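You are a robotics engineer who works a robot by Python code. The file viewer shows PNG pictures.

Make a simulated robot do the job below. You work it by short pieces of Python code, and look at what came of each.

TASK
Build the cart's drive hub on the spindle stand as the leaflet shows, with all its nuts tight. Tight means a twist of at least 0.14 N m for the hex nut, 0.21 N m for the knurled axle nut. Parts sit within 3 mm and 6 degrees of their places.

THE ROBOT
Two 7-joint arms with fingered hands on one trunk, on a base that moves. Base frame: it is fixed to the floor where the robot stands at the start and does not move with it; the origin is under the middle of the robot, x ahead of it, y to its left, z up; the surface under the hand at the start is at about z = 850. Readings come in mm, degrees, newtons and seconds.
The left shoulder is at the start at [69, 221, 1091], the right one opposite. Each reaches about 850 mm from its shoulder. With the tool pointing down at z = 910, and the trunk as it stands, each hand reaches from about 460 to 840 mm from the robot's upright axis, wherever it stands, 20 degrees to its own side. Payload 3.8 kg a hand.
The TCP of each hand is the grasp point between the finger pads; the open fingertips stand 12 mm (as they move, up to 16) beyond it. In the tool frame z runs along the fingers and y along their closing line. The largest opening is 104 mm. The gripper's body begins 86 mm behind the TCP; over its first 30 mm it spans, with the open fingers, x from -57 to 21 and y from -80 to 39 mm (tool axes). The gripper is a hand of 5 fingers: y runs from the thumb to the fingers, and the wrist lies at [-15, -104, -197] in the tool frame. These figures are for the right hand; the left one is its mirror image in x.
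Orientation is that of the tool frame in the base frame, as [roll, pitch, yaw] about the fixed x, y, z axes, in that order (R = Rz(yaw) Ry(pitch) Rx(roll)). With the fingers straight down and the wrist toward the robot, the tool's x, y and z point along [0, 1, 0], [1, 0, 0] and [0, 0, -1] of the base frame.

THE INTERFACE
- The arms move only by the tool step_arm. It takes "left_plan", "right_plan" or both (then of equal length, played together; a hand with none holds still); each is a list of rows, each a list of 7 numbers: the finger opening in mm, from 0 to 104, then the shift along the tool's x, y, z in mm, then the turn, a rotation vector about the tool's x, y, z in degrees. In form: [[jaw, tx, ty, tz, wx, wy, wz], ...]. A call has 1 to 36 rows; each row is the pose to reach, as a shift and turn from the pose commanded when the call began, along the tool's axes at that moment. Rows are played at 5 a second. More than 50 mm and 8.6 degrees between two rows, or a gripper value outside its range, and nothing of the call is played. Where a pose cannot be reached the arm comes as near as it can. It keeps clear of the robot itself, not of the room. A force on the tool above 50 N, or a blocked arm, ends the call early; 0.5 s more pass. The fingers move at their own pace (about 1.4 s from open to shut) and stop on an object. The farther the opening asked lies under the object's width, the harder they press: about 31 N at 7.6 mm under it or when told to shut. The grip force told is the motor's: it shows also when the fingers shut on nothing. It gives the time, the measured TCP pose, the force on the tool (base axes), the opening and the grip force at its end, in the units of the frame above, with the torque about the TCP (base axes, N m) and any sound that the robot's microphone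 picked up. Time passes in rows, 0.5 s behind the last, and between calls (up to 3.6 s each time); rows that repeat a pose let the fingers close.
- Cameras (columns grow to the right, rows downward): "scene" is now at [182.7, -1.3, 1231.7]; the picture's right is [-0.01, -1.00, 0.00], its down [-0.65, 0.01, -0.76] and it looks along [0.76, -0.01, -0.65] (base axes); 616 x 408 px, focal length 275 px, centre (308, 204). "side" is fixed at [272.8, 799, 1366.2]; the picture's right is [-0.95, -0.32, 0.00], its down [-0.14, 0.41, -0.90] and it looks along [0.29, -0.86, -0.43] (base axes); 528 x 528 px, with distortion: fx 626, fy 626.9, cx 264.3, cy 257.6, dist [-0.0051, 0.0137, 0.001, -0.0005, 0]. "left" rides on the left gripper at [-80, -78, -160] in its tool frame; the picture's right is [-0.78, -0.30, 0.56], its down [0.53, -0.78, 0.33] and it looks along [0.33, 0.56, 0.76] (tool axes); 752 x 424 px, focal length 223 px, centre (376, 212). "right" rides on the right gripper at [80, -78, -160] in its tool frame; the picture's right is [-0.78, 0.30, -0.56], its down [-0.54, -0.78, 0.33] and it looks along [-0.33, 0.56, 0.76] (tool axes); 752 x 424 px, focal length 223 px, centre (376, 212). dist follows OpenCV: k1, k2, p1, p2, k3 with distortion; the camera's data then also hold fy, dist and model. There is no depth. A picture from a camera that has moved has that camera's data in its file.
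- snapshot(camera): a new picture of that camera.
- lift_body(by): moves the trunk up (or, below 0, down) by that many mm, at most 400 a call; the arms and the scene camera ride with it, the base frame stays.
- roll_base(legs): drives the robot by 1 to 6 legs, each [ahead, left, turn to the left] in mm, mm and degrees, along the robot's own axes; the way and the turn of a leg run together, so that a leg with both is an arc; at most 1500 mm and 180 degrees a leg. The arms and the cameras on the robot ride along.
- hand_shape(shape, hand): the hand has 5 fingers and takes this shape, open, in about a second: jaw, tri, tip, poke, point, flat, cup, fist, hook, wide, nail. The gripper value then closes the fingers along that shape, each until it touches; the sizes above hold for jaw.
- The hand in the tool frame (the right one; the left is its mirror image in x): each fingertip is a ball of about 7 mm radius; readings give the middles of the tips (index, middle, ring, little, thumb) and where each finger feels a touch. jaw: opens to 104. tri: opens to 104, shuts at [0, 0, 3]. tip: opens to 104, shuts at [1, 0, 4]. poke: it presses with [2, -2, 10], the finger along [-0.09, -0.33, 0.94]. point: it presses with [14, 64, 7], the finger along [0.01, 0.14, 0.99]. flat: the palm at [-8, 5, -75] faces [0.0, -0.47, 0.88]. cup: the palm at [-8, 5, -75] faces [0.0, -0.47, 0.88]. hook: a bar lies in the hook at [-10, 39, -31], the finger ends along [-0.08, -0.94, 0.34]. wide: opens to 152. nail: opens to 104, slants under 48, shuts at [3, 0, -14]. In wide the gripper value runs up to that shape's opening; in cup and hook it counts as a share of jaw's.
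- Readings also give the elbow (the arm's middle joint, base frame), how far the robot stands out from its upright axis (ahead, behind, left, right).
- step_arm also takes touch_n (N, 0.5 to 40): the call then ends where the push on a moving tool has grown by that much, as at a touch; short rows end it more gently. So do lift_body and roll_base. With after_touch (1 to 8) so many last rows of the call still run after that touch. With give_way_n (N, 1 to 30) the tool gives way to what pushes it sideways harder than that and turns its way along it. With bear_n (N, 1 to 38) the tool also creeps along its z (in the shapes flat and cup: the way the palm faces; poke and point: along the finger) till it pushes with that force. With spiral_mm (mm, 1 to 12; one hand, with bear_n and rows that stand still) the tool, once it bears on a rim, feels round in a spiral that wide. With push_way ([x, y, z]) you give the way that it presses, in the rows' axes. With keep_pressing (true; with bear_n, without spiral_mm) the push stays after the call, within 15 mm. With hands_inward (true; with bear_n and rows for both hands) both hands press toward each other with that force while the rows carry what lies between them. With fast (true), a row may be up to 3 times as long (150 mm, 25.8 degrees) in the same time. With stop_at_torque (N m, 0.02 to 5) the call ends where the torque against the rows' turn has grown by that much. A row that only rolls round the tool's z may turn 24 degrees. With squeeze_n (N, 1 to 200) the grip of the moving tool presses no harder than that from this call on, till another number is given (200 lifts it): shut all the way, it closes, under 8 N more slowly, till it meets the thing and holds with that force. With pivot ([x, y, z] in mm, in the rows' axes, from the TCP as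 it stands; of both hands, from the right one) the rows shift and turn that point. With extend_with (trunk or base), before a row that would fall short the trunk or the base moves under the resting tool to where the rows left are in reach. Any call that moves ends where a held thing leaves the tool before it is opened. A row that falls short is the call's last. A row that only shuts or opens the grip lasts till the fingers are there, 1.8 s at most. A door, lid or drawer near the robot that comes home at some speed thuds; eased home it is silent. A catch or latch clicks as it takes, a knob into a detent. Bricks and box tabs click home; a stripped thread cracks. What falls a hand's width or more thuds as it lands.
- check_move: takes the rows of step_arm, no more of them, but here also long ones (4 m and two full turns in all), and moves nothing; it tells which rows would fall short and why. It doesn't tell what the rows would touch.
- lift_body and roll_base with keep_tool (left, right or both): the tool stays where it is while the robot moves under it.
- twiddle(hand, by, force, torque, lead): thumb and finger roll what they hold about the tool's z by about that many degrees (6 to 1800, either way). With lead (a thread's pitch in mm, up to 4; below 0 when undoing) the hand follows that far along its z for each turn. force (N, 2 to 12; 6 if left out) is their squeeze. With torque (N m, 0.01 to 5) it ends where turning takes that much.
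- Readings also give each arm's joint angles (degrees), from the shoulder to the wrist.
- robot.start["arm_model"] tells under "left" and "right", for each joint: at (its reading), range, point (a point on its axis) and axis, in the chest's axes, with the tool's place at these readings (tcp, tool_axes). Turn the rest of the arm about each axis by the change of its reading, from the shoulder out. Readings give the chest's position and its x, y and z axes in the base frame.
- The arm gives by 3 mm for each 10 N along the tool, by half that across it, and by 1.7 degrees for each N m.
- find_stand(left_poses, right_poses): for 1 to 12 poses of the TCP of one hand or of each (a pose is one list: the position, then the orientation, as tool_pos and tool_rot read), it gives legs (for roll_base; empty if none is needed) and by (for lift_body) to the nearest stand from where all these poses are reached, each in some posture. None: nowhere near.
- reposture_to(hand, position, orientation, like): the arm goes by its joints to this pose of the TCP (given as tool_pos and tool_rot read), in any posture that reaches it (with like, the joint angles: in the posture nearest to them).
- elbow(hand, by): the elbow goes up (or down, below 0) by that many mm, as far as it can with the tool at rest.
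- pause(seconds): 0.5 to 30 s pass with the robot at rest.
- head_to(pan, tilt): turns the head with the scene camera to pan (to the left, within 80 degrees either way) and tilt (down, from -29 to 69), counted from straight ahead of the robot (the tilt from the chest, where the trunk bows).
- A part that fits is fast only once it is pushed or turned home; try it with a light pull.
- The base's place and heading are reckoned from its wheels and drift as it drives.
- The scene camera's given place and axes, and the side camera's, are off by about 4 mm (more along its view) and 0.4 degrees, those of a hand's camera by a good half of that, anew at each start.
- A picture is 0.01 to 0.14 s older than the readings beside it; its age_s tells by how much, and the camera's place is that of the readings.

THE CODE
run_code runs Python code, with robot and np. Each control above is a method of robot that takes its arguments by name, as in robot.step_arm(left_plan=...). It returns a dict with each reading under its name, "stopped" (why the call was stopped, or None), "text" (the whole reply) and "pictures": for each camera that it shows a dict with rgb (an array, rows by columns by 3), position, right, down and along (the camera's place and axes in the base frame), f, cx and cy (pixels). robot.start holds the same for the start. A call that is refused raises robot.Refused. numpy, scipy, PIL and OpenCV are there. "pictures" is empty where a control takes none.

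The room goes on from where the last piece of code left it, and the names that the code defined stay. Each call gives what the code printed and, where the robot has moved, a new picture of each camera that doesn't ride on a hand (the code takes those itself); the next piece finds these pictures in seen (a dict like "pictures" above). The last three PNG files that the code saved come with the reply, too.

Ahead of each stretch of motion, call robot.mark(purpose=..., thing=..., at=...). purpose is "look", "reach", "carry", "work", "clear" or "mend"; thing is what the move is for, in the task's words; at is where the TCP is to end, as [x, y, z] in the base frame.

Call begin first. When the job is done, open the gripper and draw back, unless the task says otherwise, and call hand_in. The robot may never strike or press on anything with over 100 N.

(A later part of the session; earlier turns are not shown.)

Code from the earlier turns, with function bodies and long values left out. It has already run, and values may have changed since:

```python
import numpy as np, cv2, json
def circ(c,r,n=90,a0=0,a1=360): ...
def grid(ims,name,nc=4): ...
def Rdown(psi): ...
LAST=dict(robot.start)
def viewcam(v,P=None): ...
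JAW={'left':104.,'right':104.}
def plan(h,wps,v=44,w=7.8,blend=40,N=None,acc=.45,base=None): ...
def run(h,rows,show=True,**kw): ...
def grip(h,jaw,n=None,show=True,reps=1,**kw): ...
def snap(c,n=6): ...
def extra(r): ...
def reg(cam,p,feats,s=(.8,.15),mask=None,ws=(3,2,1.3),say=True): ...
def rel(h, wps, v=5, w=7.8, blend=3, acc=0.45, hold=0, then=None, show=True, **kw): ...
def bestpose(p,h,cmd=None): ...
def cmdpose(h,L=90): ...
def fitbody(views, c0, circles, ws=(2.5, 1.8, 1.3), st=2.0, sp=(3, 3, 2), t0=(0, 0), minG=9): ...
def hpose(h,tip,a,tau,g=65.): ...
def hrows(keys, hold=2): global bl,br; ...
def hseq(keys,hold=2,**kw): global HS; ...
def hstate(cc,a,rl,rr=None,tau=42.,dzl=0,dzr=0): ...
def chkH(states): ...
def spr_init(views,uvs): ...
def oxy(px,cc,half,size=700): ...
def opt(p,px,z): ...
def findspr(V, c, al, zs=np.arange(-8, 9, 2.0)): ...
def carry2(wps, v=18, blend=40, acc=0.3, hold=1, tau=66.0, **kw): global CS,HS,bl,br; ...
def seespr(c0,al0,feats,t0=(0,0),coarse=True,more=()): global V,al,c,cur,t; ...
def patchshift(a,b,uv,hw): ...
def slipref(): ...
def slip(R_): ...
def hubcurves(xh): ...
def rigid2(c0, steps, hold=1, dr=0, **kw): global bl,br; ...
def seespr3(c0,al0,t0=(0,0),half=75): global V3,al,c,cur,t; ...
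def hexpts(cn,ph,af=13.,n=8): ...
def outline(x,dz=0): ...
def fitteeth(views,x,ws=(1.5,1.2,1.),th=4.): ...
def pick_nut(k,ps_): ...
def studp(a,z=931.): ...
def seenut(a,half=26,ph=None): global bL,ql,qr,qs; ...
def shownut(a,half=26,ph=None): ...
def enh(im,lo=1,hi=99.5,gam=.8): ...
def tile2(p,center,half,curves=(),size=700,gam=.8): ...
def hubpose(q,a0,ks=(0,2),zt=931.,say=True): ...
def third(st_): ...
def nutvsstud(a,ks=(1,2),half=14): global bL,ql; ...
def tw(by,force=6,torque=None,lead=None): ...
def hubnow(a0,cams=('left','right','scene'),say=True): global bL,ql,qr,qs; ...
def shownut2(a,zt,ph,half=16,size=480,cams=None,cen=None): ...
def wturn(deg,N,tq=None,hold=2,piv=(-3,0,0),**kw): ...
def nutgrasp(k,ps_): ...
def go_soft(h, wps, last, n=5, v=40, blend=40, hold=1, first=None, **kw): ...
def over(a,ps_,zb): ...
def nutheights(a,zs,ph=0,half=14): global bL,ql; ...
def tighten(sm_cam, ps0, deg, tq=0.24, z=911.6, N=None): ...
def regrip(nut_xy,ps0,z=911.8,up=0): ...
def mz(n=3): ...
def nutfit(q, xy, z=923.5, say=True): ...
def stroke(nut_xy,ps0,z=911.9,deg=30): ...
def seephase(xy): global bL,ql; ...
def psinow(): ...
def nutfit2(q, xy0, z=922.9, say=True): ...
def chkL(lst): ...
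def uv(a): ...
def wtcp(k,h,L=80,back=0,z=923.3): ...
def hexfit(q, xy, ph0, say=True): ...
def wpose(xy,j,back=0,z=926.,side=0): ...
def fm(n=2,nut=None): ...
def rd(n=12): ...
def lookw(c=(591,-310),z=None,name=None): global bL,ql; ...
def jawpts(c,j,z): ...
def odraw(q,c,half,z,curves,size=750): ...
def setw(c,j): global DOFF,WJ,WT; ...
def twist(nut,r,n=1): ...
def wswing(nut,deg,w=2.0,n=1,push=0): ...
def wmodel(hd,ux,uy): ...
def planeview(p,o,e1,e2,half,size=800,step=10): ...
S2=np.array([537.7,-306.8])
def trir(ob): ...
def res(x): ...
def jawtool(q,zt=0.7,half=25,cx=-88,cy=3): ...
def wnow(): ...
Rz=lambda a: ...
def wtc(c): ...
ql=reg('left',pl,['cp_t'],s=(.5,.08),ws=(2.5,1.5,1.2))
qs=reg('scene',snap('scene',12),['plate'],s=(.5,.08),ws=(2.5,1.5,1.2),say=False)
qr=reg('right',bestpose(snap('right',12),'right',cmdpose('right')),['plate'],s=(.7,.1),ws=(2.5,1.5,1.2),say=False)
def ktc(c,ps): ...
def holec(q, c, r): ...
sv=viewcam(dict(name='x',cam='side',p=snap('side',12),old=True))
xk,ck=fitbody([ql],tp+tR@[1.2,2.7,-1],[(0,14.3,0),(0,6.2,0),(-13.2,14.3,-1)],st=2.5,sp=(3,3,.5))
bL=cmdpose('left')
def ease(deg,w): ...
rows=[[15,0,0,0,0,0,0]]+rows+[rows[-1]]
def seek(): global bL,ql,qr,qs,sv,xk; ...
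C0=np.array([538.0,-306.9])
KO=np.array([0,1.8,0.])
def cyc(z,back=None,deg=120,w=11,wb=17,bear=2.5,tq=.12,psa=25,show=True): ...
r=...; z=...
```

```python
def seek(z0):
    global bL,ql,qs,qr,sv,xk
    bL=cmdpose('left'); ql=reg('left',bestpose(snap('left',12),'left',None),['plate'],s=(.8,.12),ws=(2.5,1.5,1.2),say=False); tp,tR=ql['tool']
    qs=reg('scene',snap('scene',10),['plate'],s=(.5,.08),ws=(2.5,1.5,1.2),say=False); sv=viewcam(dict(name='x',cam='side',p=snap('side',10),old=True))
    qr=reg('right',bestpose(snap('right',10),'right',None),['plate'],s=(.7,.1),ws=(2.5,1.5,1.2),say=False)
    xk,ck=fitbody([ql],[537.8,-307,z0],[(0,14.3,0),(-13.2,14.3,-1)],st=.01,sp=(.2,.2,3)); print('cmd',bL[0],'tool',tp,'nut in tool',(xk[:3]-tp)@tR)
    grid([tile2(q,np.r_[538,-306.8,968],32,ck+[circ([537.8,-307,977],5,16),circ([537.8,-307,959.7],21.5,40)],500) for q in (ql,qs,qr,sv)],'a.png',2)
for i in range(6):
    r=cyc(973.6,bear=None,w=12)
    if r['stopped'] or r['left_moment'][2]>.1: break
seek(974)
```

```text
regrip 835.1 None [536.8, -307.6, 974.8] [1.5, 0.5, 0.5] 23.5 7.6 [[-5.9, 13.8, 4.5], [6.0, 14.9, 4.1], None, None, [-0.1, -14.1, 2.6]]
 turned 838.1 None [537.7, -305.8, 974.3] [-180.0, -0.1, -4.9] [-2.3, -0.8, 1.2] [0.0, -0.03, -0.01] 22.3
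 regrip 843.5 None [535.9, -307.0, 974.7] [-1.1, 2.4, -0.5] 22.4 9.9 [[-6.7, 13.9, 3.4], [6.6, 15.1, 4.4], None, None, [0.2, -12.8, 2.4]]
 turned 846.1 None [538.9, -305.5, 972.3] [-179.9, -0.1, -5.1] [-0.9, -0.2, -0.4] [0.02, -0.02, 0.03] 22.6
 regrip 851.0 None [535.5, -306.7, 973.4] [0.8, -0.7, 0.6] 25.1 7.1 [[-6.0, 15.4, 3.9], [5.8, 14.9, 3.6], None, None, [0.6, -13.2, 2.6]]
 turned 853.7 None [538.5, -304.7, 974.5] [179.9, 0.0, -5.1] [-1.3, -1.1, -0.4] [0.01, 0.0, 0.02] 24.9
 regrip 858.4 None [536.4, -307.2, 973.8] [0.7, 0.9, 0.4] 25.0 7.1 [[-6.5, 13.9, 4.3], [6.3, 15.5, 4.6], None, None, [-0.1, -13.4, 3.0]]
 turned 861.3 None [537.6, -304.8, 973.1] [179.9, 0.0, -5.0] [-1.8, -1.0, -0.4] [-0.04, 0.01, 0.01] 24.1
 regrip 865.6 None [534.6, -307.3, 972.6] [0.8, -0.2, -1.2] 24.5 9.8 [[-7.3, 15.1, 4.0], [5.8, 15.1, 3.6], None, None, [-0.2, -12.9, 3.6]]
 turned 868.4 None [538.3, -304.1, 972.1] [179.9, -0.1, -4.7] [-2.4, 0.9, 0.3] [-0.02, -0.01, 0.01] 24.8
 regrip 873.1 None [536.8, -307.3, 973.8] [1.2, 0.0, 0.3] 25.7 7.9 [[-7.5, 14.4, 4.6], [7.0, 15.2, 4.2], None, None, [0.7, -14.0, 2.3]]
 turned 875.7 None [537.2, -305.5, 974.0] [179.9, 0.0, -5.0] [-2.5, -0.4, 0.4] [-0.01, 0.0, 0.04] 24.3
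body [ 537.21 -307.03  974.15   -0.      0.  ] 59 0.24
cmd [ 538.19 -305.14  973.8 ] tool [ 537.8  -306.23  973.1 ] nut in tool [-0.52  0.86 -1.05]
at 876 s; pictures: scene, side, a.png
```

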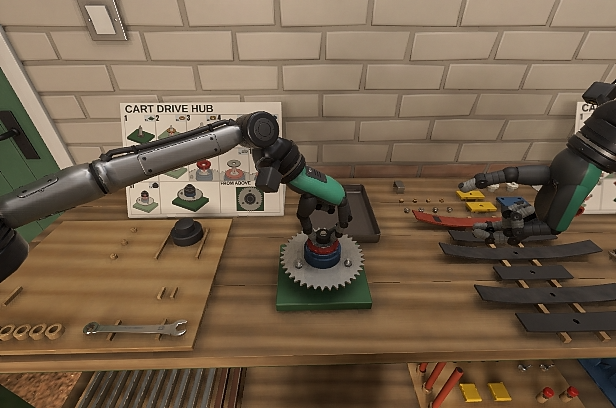

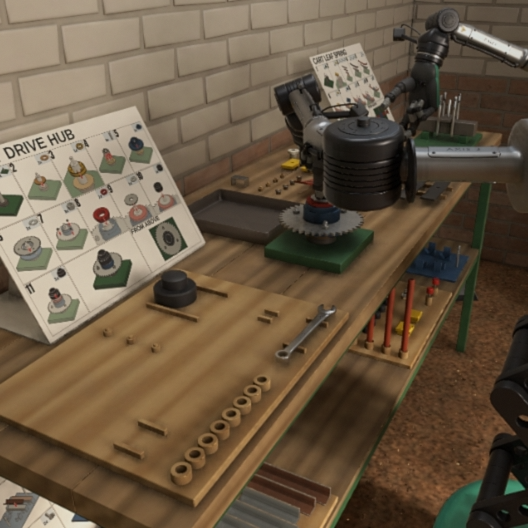

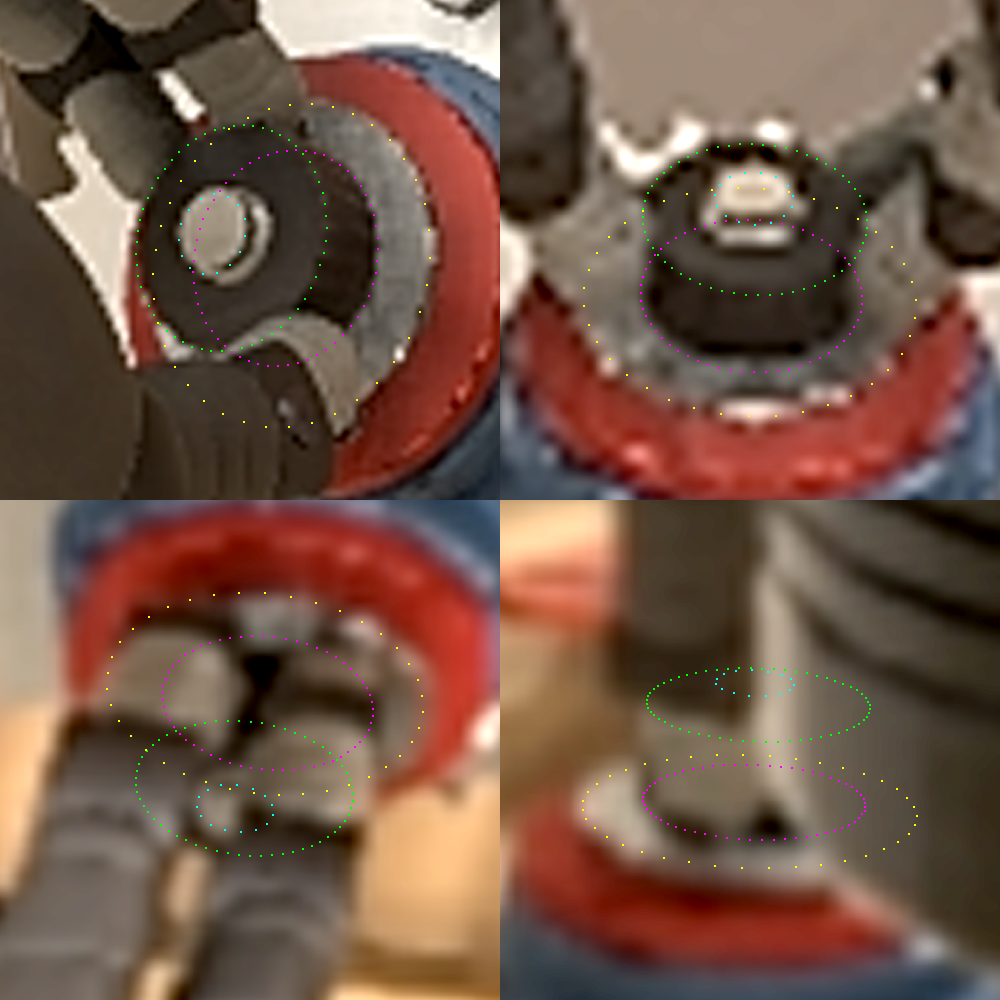

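```python
print(LAST['right_tool_pos'],LAST['chest position'])
for i in range(4):
    r=cyc(973.2,bear=None,w=11)
    if r['stopped'] or r['left_moment'][2]>.1: break
print(r.get('left_touch'))
seek(973.2)
```

```text
[448.5, -520.3, 1065.3] [32.0, -180.0, 1170.6]
 regrip 880.2 None [536.2, -308.8, 972.8] [-2.1, -1.0, 0.1] 27.6 9.9 [[-6.8, 13.9, 3.3], [8.0, 14.3, 2.7], None, None, [1.1, -12.5, 1.3]]
  >> stopped in row 11 (left hand): the torque grew by the amount asked; the commanded pose is now the measured one
 turned 882.8 stopped in row 11 (left hand): the torque grew by the amount asked; the commanded pose is now the measured one [535.5, -305.3, 973.5] [179.9, -0.2, 20.8] [-4.5, -0.1, -0.2] [0.02, 0.02, 0.06] 25.7
[[-5.8, 15.3, 2.7], [7.7, 14.6, 3.1], None, None, [0.8, -12.8, 3.1]]
body [ 537.75 -307.06  973.63   -0.      0.  ] 62 0.29
cmd [ 538.09 -304.19  972.92] tool [ 535.8  -305.43  973.14] nut in tool [ 1.25  2.22 -0.47]
at 883 s; pictures: scene, side, a.png
```

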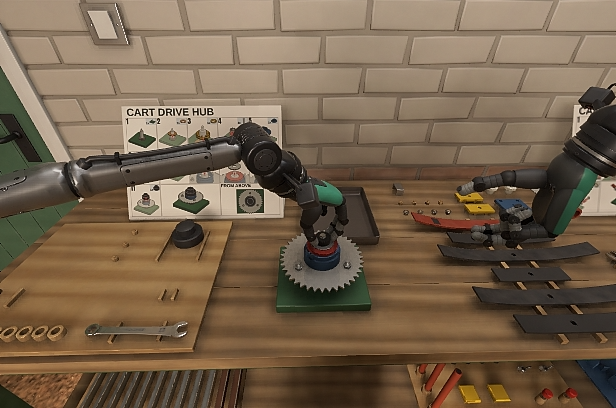

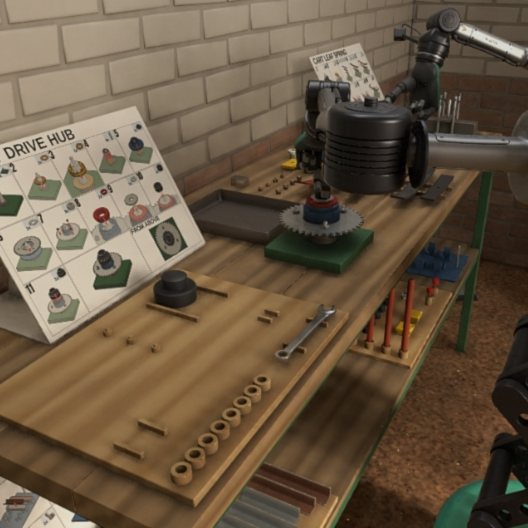

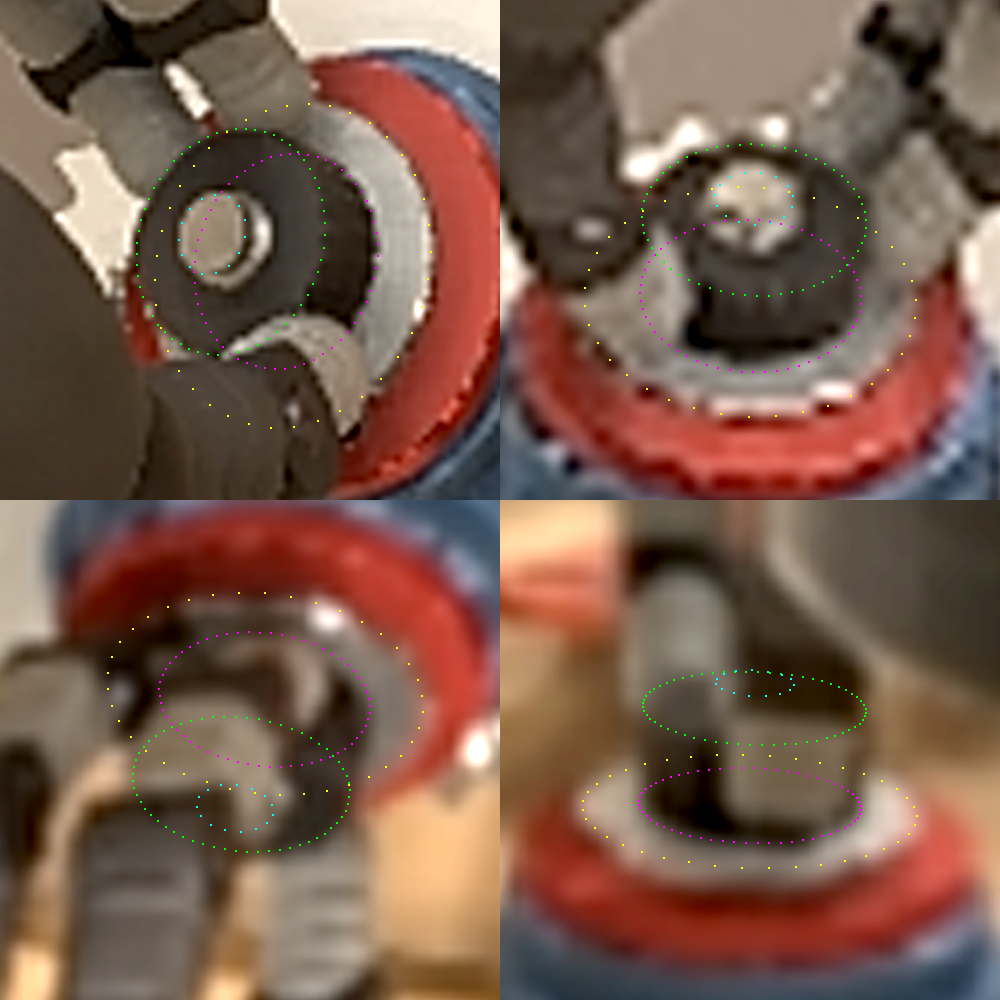

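```python
robot.mark(purpose='work',thing='knurled axle nut (tighten)',at=[537.3,-305.2,973.])
b=cmdpose('left'); sh=[float(v) for v in b[1].T@np.array([-1.3,-.7,0])]
r=run('left',[[0,*sh,0,0,0]],squeeze_n=26); print(r['left_fingertips'],r.get('left_touch'))
rows=[[0,0,0,0,0,0,3.0*(i+1)] for i in range(13)]; rows+=[rows[-1]]*2
r=run('left',rows,pivot=KO.tolist(),stop_at_torque=.3); extra(r); print(r['left_fingertips'],r.get('left_touch'),r.get('left_mean force'))
mz(2)
```

```text
t 883.5 stopped: None
  left [535.0, -305.0, 973.3] [179.9, -0.1, 20.8] F [-4.2, 0.2, 0.1] M [-0.04, 0.01, 0.05] gap 23.9 grip 25.5
[[-8.9, 17.5, 3.1], [9.4, 19.8, 3.5], [24.9, -4.4, -65.3], [36.6, -4.8, -70.0], [-1.9, -16.7, 2.3]] [[-6.0, 14.0, 3.1], [7.6, 16.3, 3.2], None, None, [0.5, -11.9, 1.8]]
t 886.8 stopped: stopped in row 9 (left hand): the torque grew by the amount asked; the commanded pose is now the measured one
  left [539.4, -305.0, 973.4] [179.9, -0.9, -2.9] F [0.5, 2.1, 1.1] M [-0.06, -0.01, 0.29] gap 20.9 grip 26.1
  >> stopped in row 9 (left hand): the torque grew by the amount asked; the commanded pose is now the measured one
[[-8.5, 19.2, 4.1], [8.6, 17.7, 2.7], [25.0, -4.2, -66.4], [37.1, -6.0, -70.8], [1.8, -16.8, 1.8]] [[-6.7, 15.3, 3.5], [6.4, 15.0, 5.1], None, None, [3.0, -11.1, 2.0]] None
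M [-0.09  0.    0.2 ] [0.24, 0.16] F [-0.22  1.43  1.22]
at 888 s; pictures: scene, side
```

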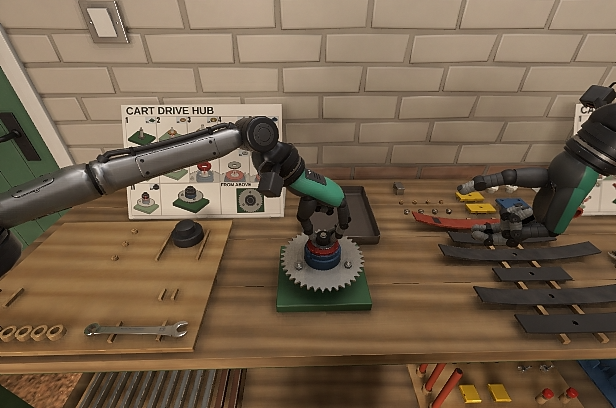

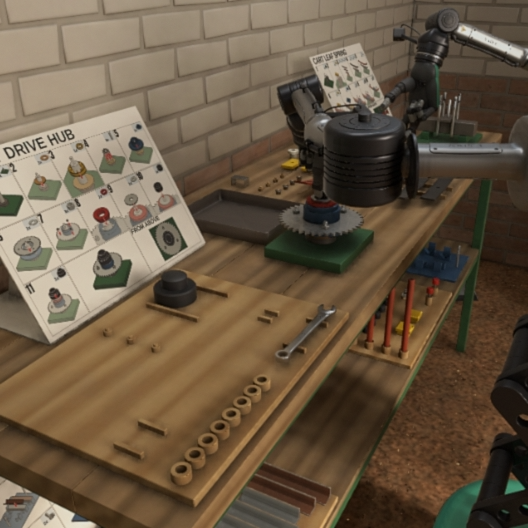

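```python
rows=[[0,0,0,0,0,0,2.2*(i+1)] for i in range(5)]; rows+=[rows[-1]]
r=run('left',rows,pivot=KO.tolist(),stop_at_torque=.24); extra(r); print(r['left_fingertips'],r.get('left_touch'),r.get('left_mean force'))
seek(973.2)
```

```text
t 889.0 stopped: None
  left [543.0, -304.9, 973.4] [-179.6, -0.9, -13.5] F [4.4, 0.1, 0.2] M [-0.07, -0.06, 0.29] gap 21.9 grip 25.7
[[-8.7, 20.5, 3.3], [8.9, 18.6, 2.5], [25.0, -4.2, -66.4], [37.1, -6.0, -70.8], [-2.8, -17.5, 3.7]] [[-8.0, 15.4, 3.2], [5.2, 15.0, 6.6], None, None, [-2.1, -12.1, 2.7]] None
body [ 537.63 -307.1   973.81    0.      0.  ] 59 0.29
cmd [ 539.01 -304.9   973.27] tool [ 542.15 -305.39  972.5 ] nut in tool [-3.98  2.7  -1.38]
at 889 s; pictures: scene, side, a.png
```

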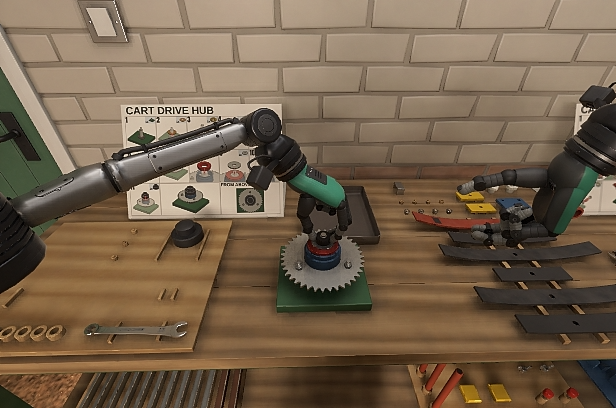

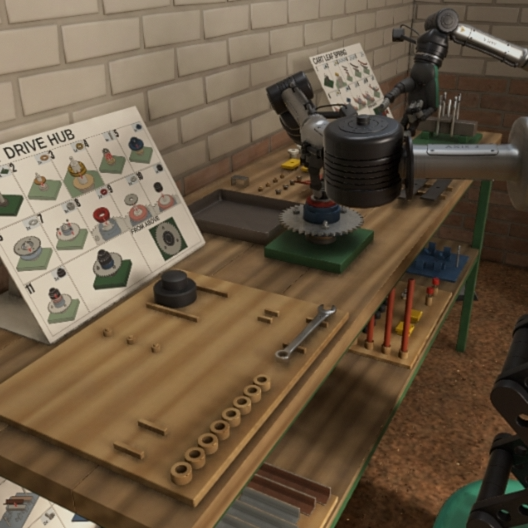

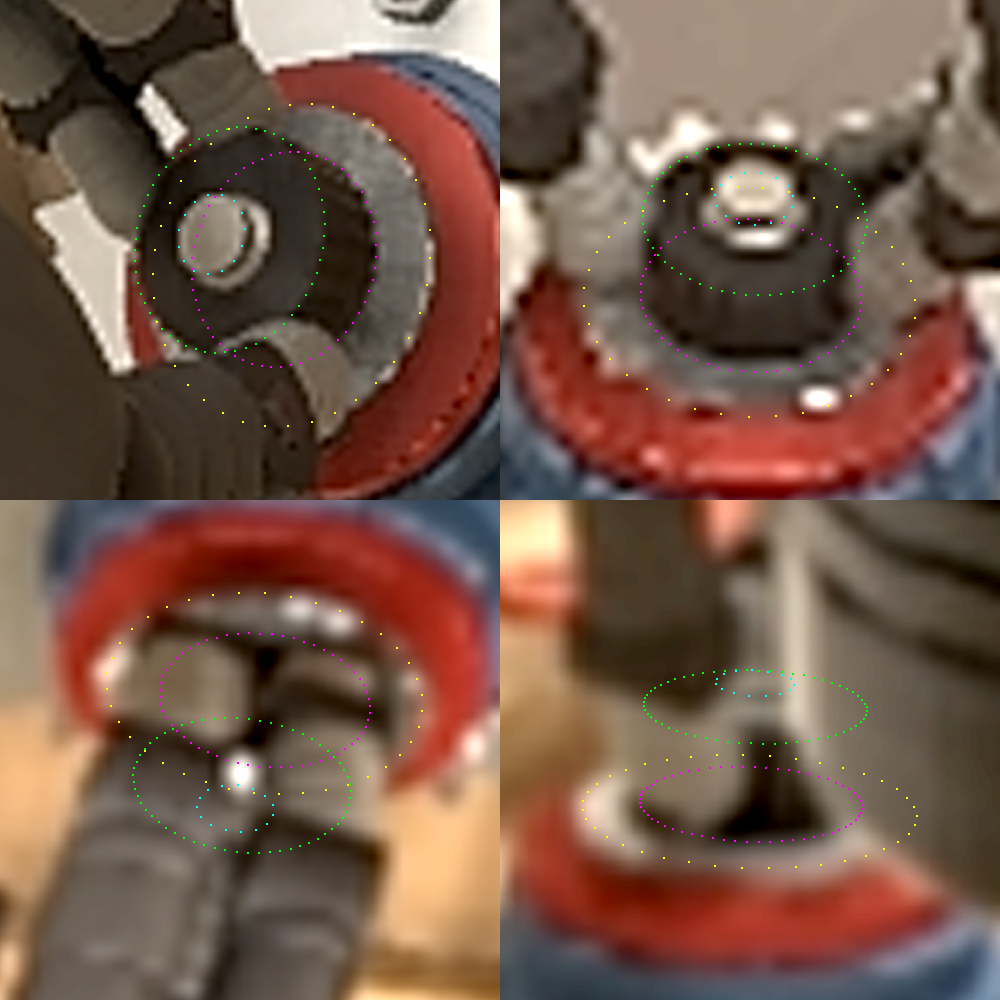

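```python
mz(3); print(LAST['left_fingertips'],LAST['left_touch'],LAST['left_tool_pos'],LAST['left_tool_rot'])
```

```text
M [-0.1   0.01  0.15] [0.2, 0.18, 0.08] F [ 6.02 -0.99  0.68]
[[-9.1, 20.7, 4.3], [9.7, 16.1, 3.3], [25.0, -4.2, -66.4], [37.1, -6.0, -70.8], [2.7, -15.4, 2.0]] [[-8.2, 16.2, 4.8], [5.9, 12.5, 5.8], None, None, [1.8, -10.9, 2.0]] [541.9, -305.6, 973.2] [-179.7, -0.8, -13.7]
at 891 s; pictures: scene, side
```

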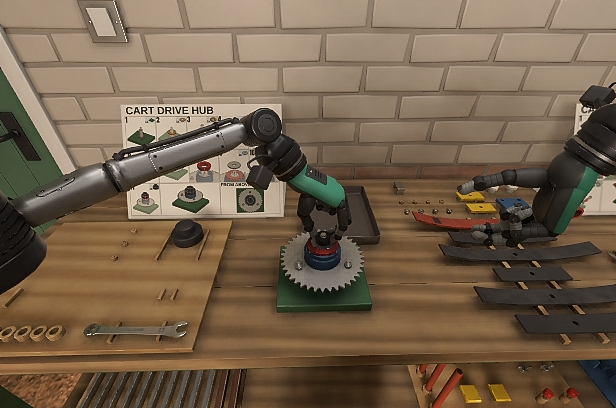

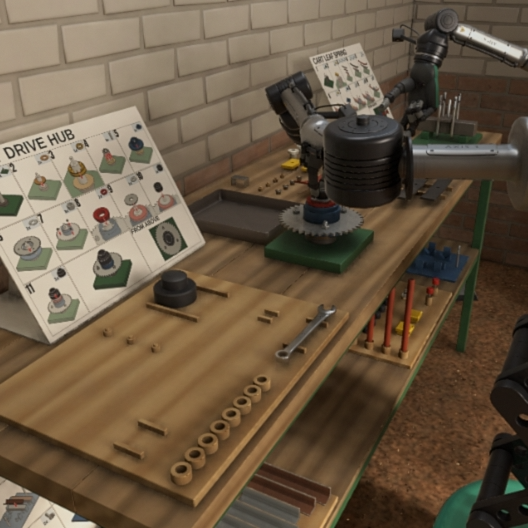

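```python
b=cmdpose('left'); ps=np.degrees(np.arctan2(b[1][1,1],b[1][0,1])); Rn=Rdown(-20)
tgt=np.r_[C0,973.0]-Rn@KO
JAW['left']=44
rows=[[44,0,0,0,0,0,0]]+plan('left',[(tgt,Rn,44)],v=20,w=8,base=b); rows[-1][0]=38; rows+=[[0]+rows[-1][1:]]*2
r=run('left',rows,squeeze_n=200); extra(r); print(r['left_fingertips'],r.get('left_touch'))
rows=[[0,0,0,0,0,0,4.5*(i+1)] for i in range(8)]
r=run('left',rows,pivot=KO.tolist(),stop_at_torque=.38); extra(r); print(r['left_fingertips'],r.get('left_touch'))
```

```text
t 897.0 stopped: None
  left [535.8, -305.5, 971.6] [179.7, 0.1, 69.7] F [0.3, -1.4, -0.8] M [-0.02, -0.01, 0.0] gap 19.7 grip 31.8
[[-11.1, 14.8, 4.1], [7.6, 17.2, 3.0], [23.5, -6.5, -62.3], [36.4, -7.7, -67.8], [0.1, -19.0, 2.6]] [[-9.5, 12.4, 3.7], [7.2, 13.8, 4.4], None, None, [0.3, -13.2, 2.2]]
t 899.4 stopped: stopped in row 8 (left hand): the torque grew by the amount asked; the commanded pose is now the measured one
  left [540.4, -304.0, 971.2] [179.6, -0.5, 38.4] F [2.1, 2.0, 0.7] M [0.01, -0.11, 0.43] gap 18.0 grip 30.5
  >> stopped in row 8 (left hand): the torque grew by the amount asked; the commanded pose is now the measured one
[[-12.3, 17.2, 3.8], [8.9, 14.1, 2.9], [24.8, -4.0, -66.1], [36.7, -5.8, -70.2], [-8.0, -18.9, 1.6]] [[-11.7, 13.4, 3.8], [4.3, 10.7, 8.4], None, None, [-6.8, -15.0, 1.9]]
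at 899 s; pictures: scene, side
```

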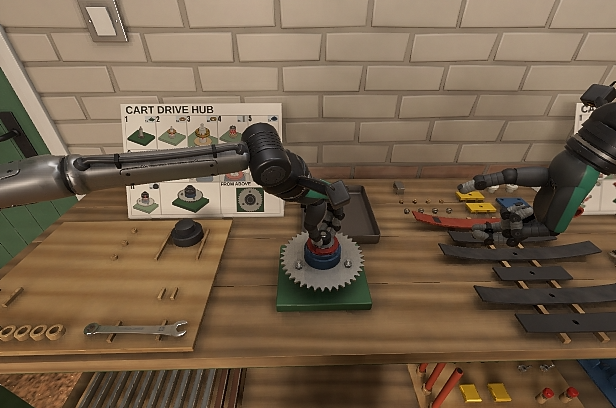

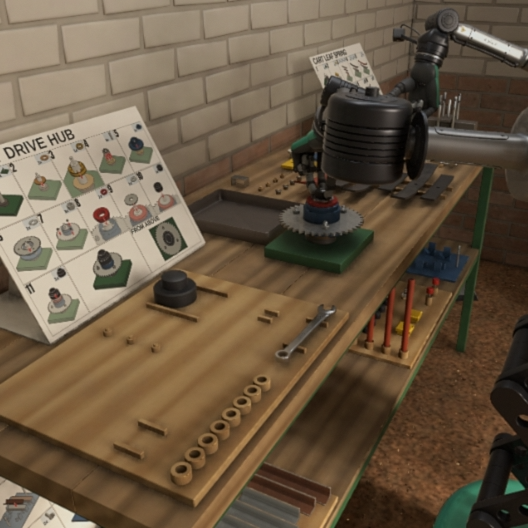

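```python
cc=np.array([712.5,-14.7]); psC=-25; pC=np.r_[cc-.5*uv(psC),899.3]
robot.mark(purpose='reach',thing='black dust cap',at=[float(v) for v in pC])
b=cmdpose('left'); print(b[0])
r=go_soft('left',[((538.5,-305.5,1003),-50,50),((600,-190,1008),-40,60),((*(pC[:2]-[6,12]),960),psC,62),(pC+[0,0,24],psC,62)],(pC,psC,60),n=4,v=42,blend=25,hold=1,first=48)
print(r['left_fingertips'],r.get('left_touch'))
bL=cmdpose('left'); pl=bestpose(snap('left',14),'left',bL); tp,tR=pl['best']; print(bL[0],tp)
CAP=[(0,21.3,0),(-18.0,35.3,0),(-39.6,35.5,-1)]
xc,cc_=fitbody([pl],[*cc,901.9],CAP,st=.01,sp=(3,3,1)); print((xc[:3]-tp)@tR)
sv=viewcam(dict(name='x',cam='side',p=snap('side',10),old=True)); qs=reg('scene',snap('scene',10),['plate'],s=(.5,.08),ws=(2.5,1.5,1.2),say=False)
qr=reg('right',bestpose(snap('right',10),'right',None),['plate'],s=(.7,.1),ws=(2.5,1.5,1.2),say=False)
grid([tile2(pl,xc[:3]-[0,0,15],50,cc_,600),tile2(sv,xc[:3]-[0,0,15],55,cc_,600),tile2(sv,np.r_[S2,955],45,[],600),tile2(qr,np.r_[S2,955],45,[],600)],'a.png',2)
```

```text
[ 539.93 -303.97  972.88]
t 904.2 stopped: None
  left [712.6, -14.5, 899.3] [-179.8, 0.0, 64.6] F [-0.9, -0.3, 0.0] M [-0.01, -0.01, -0.03] gap 59.0 grip 0.0
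[[-8.8, 36.4, 4.8], [9.6, 36.3, 2.7], [25.2, -6.8, -54.8], [35.4, -7.6, -61.9], [-0.2, -38.2, 1.8]] None
[712.32 -14.83 899.12] [712.48 -14.85 898.9 ]
body [712.46 -14.87 902.21   0.     0.  ] 196 0.21
[-0.03 -0.01 -3.3 ]
at 904 s; pictures: scene, side, a.png
```

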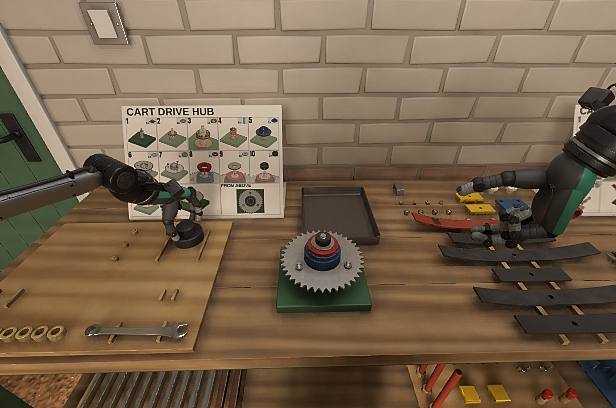

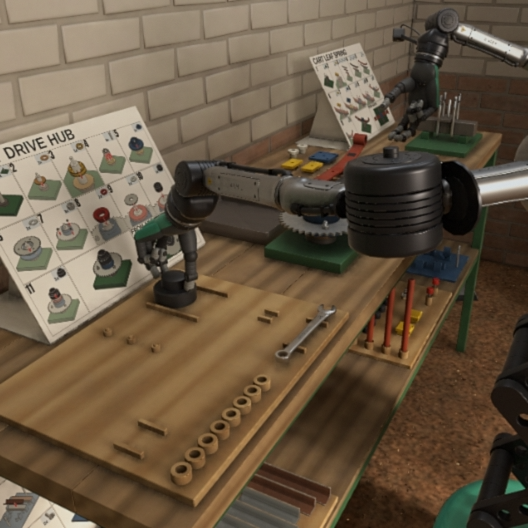

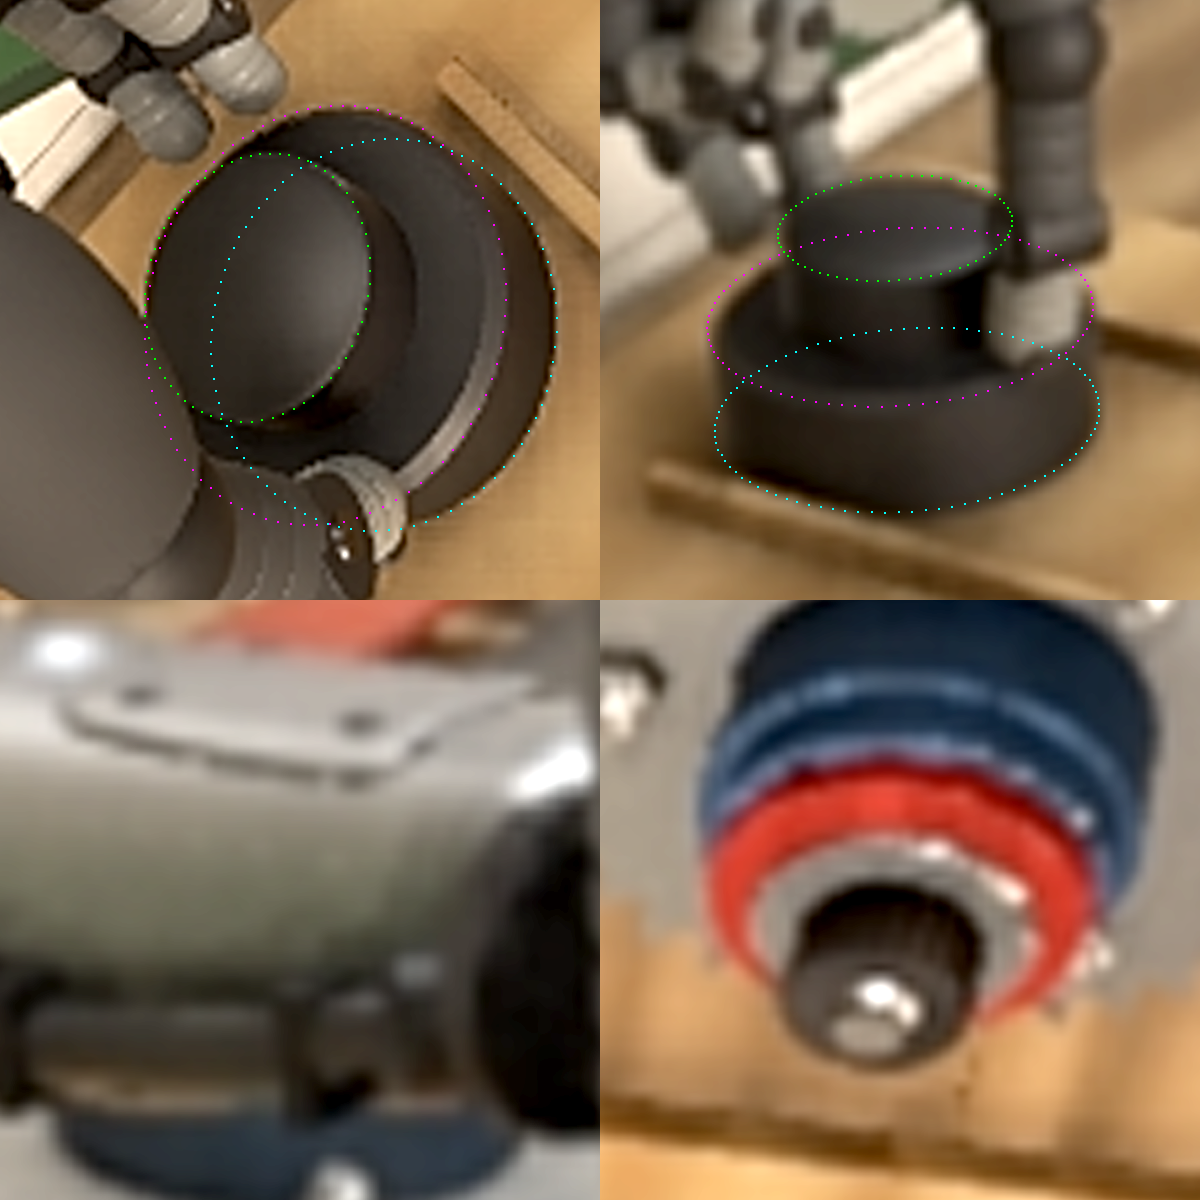

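```python
r=grip('left',25,18,reps=2)
pl=bestpose(snap('left',12),'left',bL); tp,tR=pl['best']
xc,cc_=fitbody([pl],[*cc,902.1],CAP,st=1.,sp=(3,3,1)); COFF=(xc[:3]-tp)@tR; print(COFF)
pT=np.array([538.0,-306.8]); pq=np.r_[pT,0]-Rdown(psC)@np.r_[COFF[:2],0]
robot.mark(purpose='carry',thing='black dust cap onto the hub',at=[float(pq[0]),float(pq[1]),978.])
r=go_soft('left',[(pC+[0,0,45],psC,25),((640,-140,1025),psC,25),(pq+[4,12,1032],psC,25),(pq+[0,0,1020],psC,25)],(pq+[0,0,998],psC,25),n=4,v=38,blend=25,hold=2)
print(r['left_fingertips'],r.get('left_touch'))
a_,x_=hubnow(-128.5); tp,tR=ql['tool']; print(a_,bL[0],tp); sv=viewcam(dict(name='x',cam='side',p=snap('side',10),old=True))
xc,cc_=fitbody([ql,qs,qr],tp+tR@COFF,CAP,st=1.5,sp=(3,3,1.5)); print((xc[:3]-tp)@tR)
xh,ch=fitbody([ql,qs,qr],[*x_[:2],941.],[(0,35.3,-1),(-23,35.3,-1)],st=.01,sp=(3,3,1))
grid([tile2(q,np.r_[pT,965],55,cc_+ch,600) for q in (ql,qs,qr,sv)],'a.png',2)
```

```text
t 905.7 stopped: None
  left [712.6, -14.4, 899.4] [-179.9, 0.0, 64.7] F [0.1, -0.2, -0.2] M [0.01, -0.01, 0.02] gap 33.4 grip 17.8
  tips [[-9.1, 22.6, 4.2], [8.0, 23.2, 3.2], [25.3, -6.5, -60.9], [35.2, -8.5, -67.1], [0.1, -25.0, 2.4]] ['left_touch: [[-7.9, 19.4, 3.3], [6.3, 19.8, 3.1], -, -, [-1.4, -20.0, 3.0]]']
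body [713.54 -15.94 901.8    0.27  -0.16] 190 0.25
[-0.61  1.48 -2.82]
t 909.7 stopped: None
  left [536.6, -305.1, 998.7] [179.9, -0.2, 64.9] F [0.9, -0.1, -0.3] M [-0.02, -0.01, 0.02] gap 32.9 grip 18.3
[[-9.1, 22.6, 4.2], [8.7, 23.3, 4.3], [25.0, -4.8, -64.4], [37.0, -4.9, -71.2], [-0.8, -24.8, 2.7]] [[-7.8, 19.1, 4.5], [6.9, 19.9, 4.1], None, None, [-1.2, -21.3, 2.0]]
teeth [ 538.8  -307.07  917.87    0.09    0.14 -155.94] 1291 0.22
-128.23683513398976 [ 536.94 -305.71  998.12] [ 537.22 -305.93  998.45]
body [ 536.93 -307.   1003.1     0.71   -0.13] 341 0.29
[-1.07  0.21 -4.65]
body [ 537.   -307.61  942.08    0.     -0.  ] 177 0.3
at 910 s; pictures: scene, side, a.png
```

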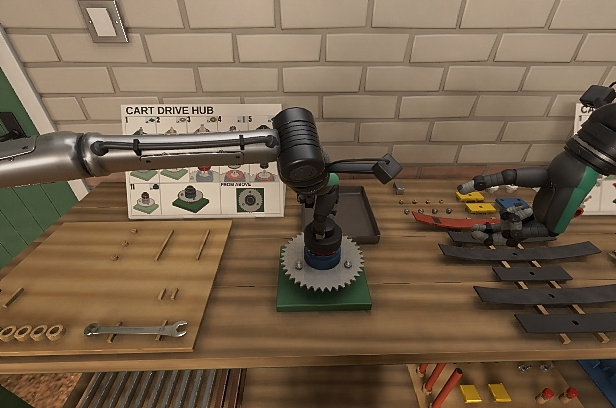

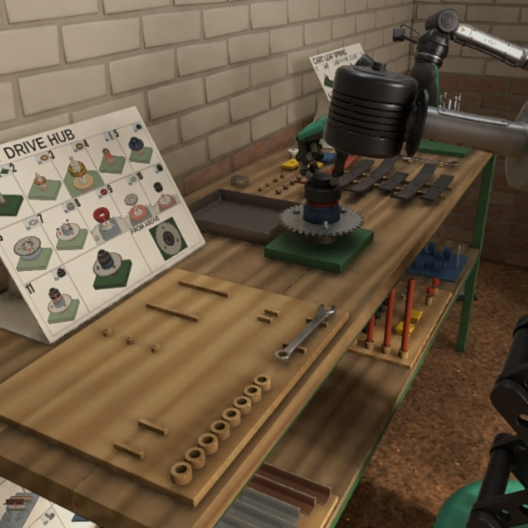

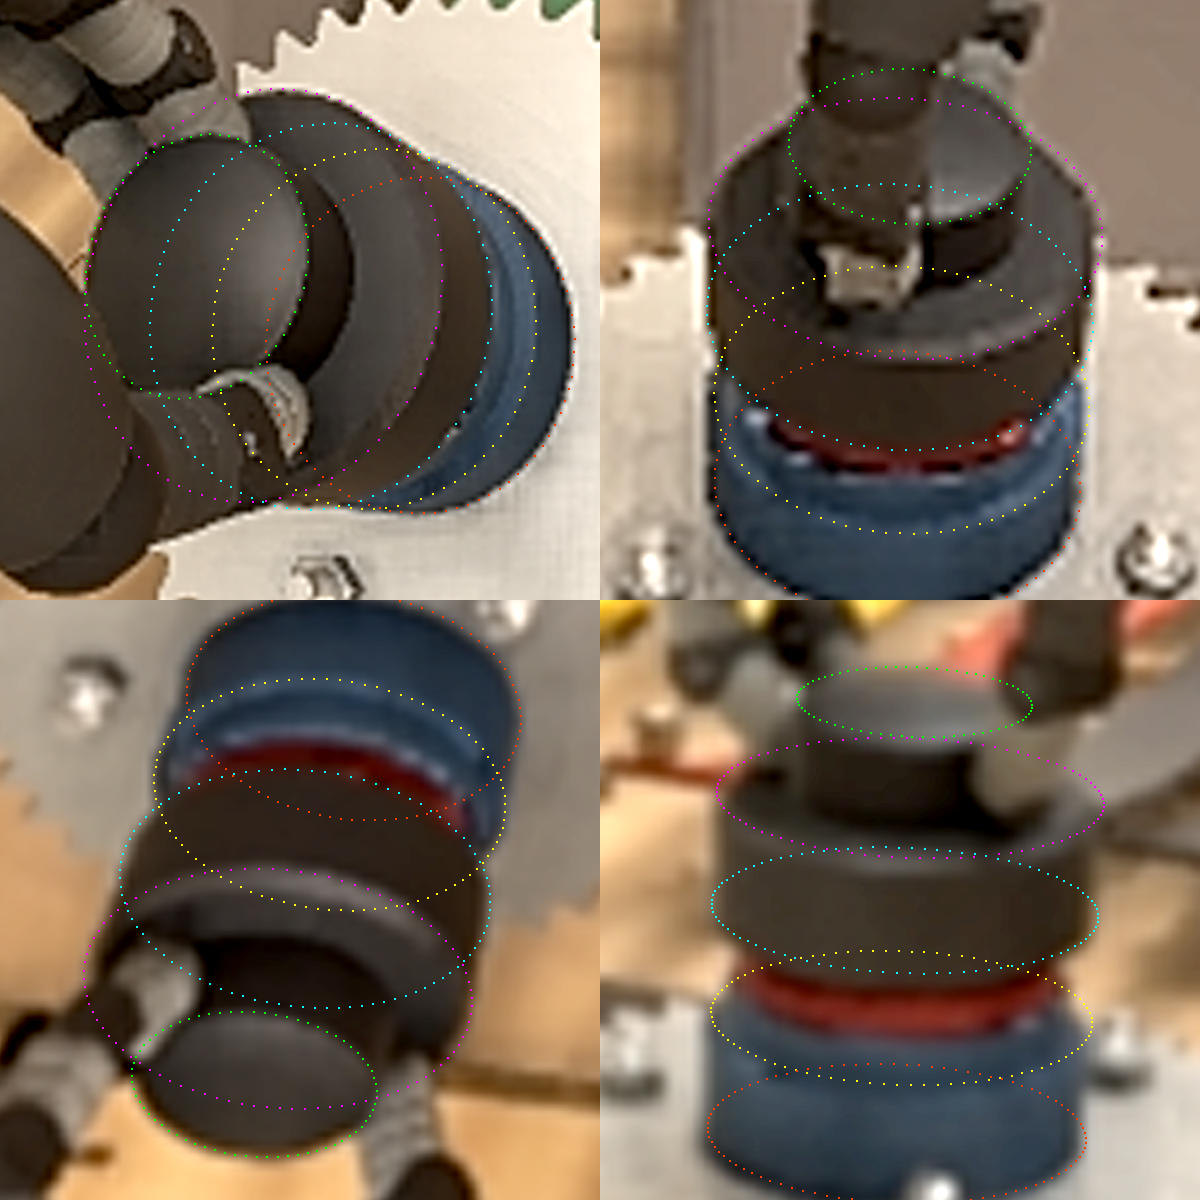

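```python
r=rel('left',[((0.2,-.6,-4),0,25),((0.2,-.6,-21),0,25)],v=2.8,blend=.5,hold=0,touch_n=4)
print(r['left_fingertips'],r.get('left_touch'))
a_,x_=hubnow(-128.5); tp,tR=ql['tool']; print(a_,bL[0],tp); sv=viewcam(dict(name='x',cam='side',p=snap('side',10),old=True))
xc,cc_=fitbody([ql,qs,qr],tp+tR@COFF,CAP,st=1.5,sp=(3,3,1.5)); print((xc[:3]-tp)@tR)
grid([tile2(q,np.r_[pT,958],55,cc_+ch,600) for q in (ql,qs,qr,sv)],'a.png',2)
```

```text
t 911.9 stopped: None
  left [537.2, -306.7, 979.3] [179.9, -0.1, 65.0] F [-0.2, 0.4, 2.0] M [0.02, -0.04, 0.0] gap 32.9 grip 18.1
[[-9.1, 22.6, 4.2], [8.7, 23.3, 4.3], [25.0, -4.8, -64.4], [37.0, -4.9, -71.2], [-0.8, -24.8, 2.7]] [[-7.7, 19.5, 4.6], [6.9, 20.1, 3.8], None, None, [-1.1, -20.2, 2.0]]
teeth [ 539.13 -307.62  917.61    0.17    0.14 -155.93] 1317 0.24
-128.2294332595361 [ 537.22 -306.35  976.92] [ 537.65 -307.07  978.72]
body [ 537.28 -308.11  983.82    0.79    0.33] 344 0.34
[-1.09  0.11 -5.11]
at 912 s; pictures: scene, side, a.png
```

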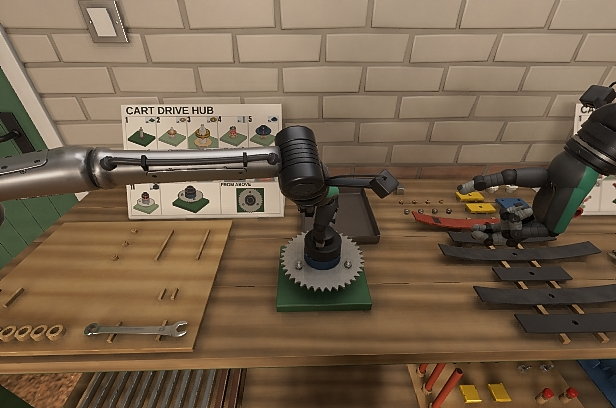

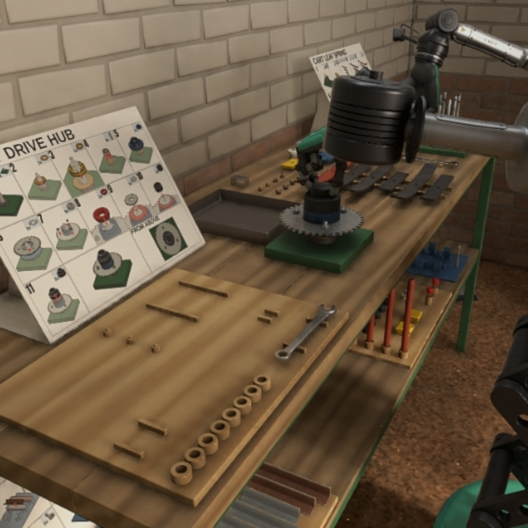

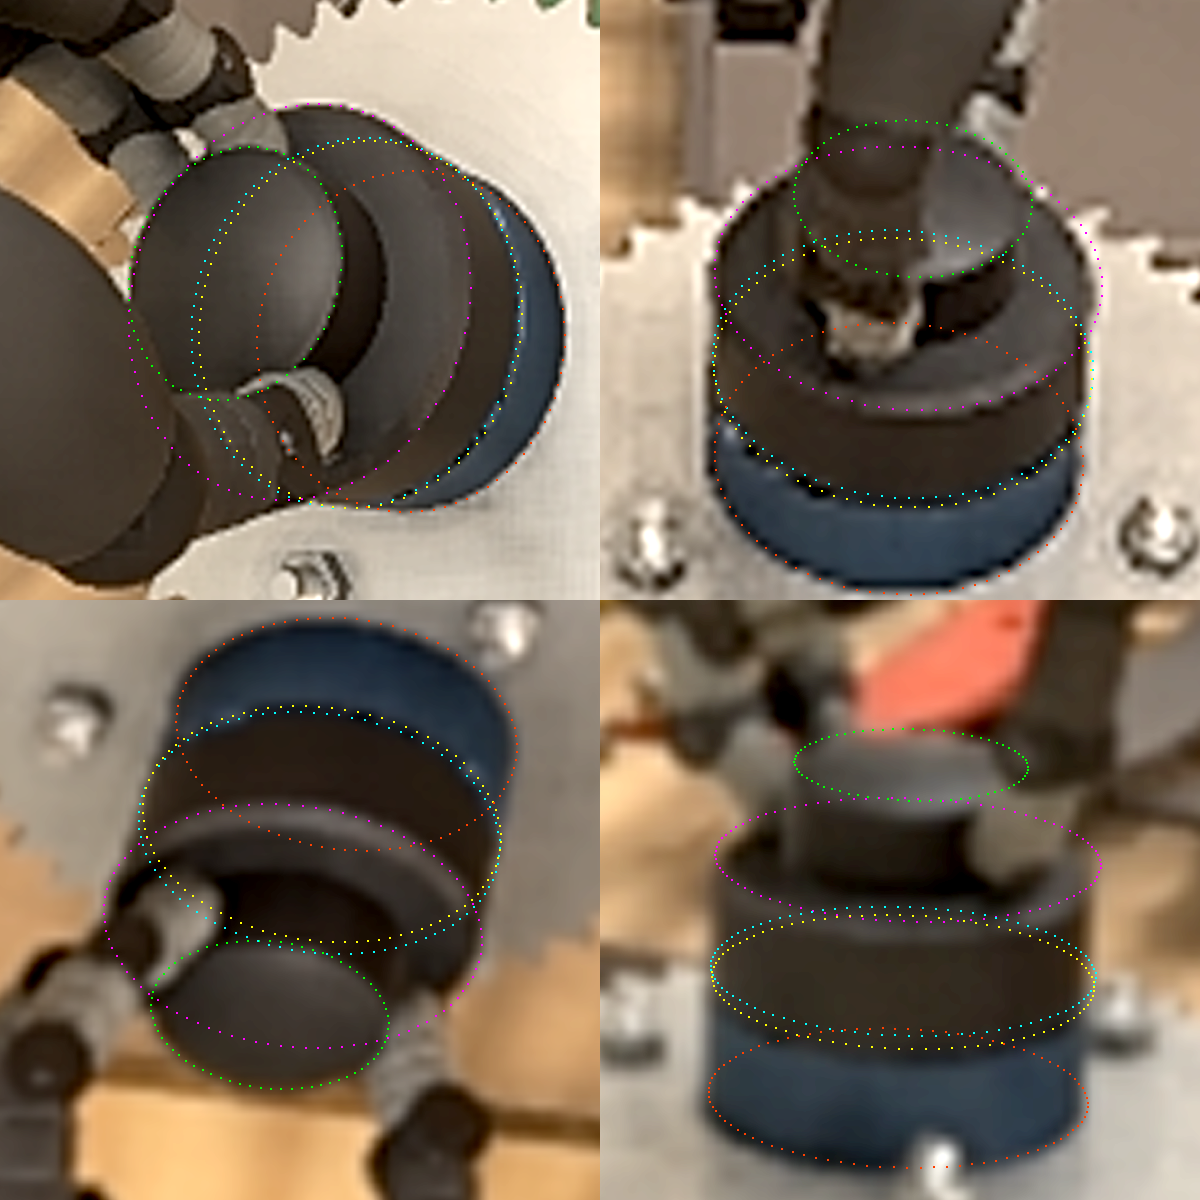

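```python
robot.mark(purpose='work',thing='black dust cap (press it home)',at=[537.3,-306.6,976.])
r=run('left',[[25,0,0,0,0,0,0]]*10,bear_n=17,squeeze_n=24); extra(r); print(r['left_fingertips'],r.get('left_touch'),r.get('left_mean force'))
bL=cmdpose('left'); ql=reg('left',bestpose(snap('left',12),'left',None),['plate'],s=(.8,.12),ws=(2.5,1.5,1.2),say=False); tp,tR=ql['tool']; print(bL[0],tp)
qs=reg('scene',snap('scene',10),['plate'],s=(.5,.08),ws=(2.5,1.5,1.2),say=False); sv=viewcam(dict(name='x',cam='side',p=snap('side',10),old=True)); qr=reg('right',bestpose(snap('right',10),'right',None),['plate'],s=(.7,.1),ws=(2.5,1.5,1.2),say=False)
xc,cc_=fitbody([ql,qs,qr],[537.5,-307.5,981.5],CAP,st=1.5,sp=(3,3,2.5)); print((xc[:3]-tp)@tR)
grid([tile2(q,np.r_[pT,955],50,[],600) for q in (ql,qs,qr,sv)],'a.png',2)
```

```text
t 914.1 stopped: None
  left [538.4, -306.8, 976.2] [179.5, 0.1, 65.1] F [1.4, 1.3, 16.7] M [0.0, 0.08, 0.09] gap 30.8 grip 24.5
  >> heard: snap
[[-8.6, 21.7, 3.5], [8.9, 22.1, 3.2], [24.7, -3.6, -64.5], [37.0, -4.9, -71.2], [1.2, -25.2, 2.8]] [[-8.6, 19.4, 4.7], [7.4, 19.4, 4.6], None, None, [-0.8, -21.3, 2.4]] [1.29, 1.39, 14.42]
[ 537.41 -306.37  966.89] [ 538.24 -307.37  976.68]
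body [ 537.11 -308.13  982.77    0.46   -0.13] 354 0.31
[-1.17 -0.65 -6.1 ]
at 914 s; pictures: scene, side, a.png
```

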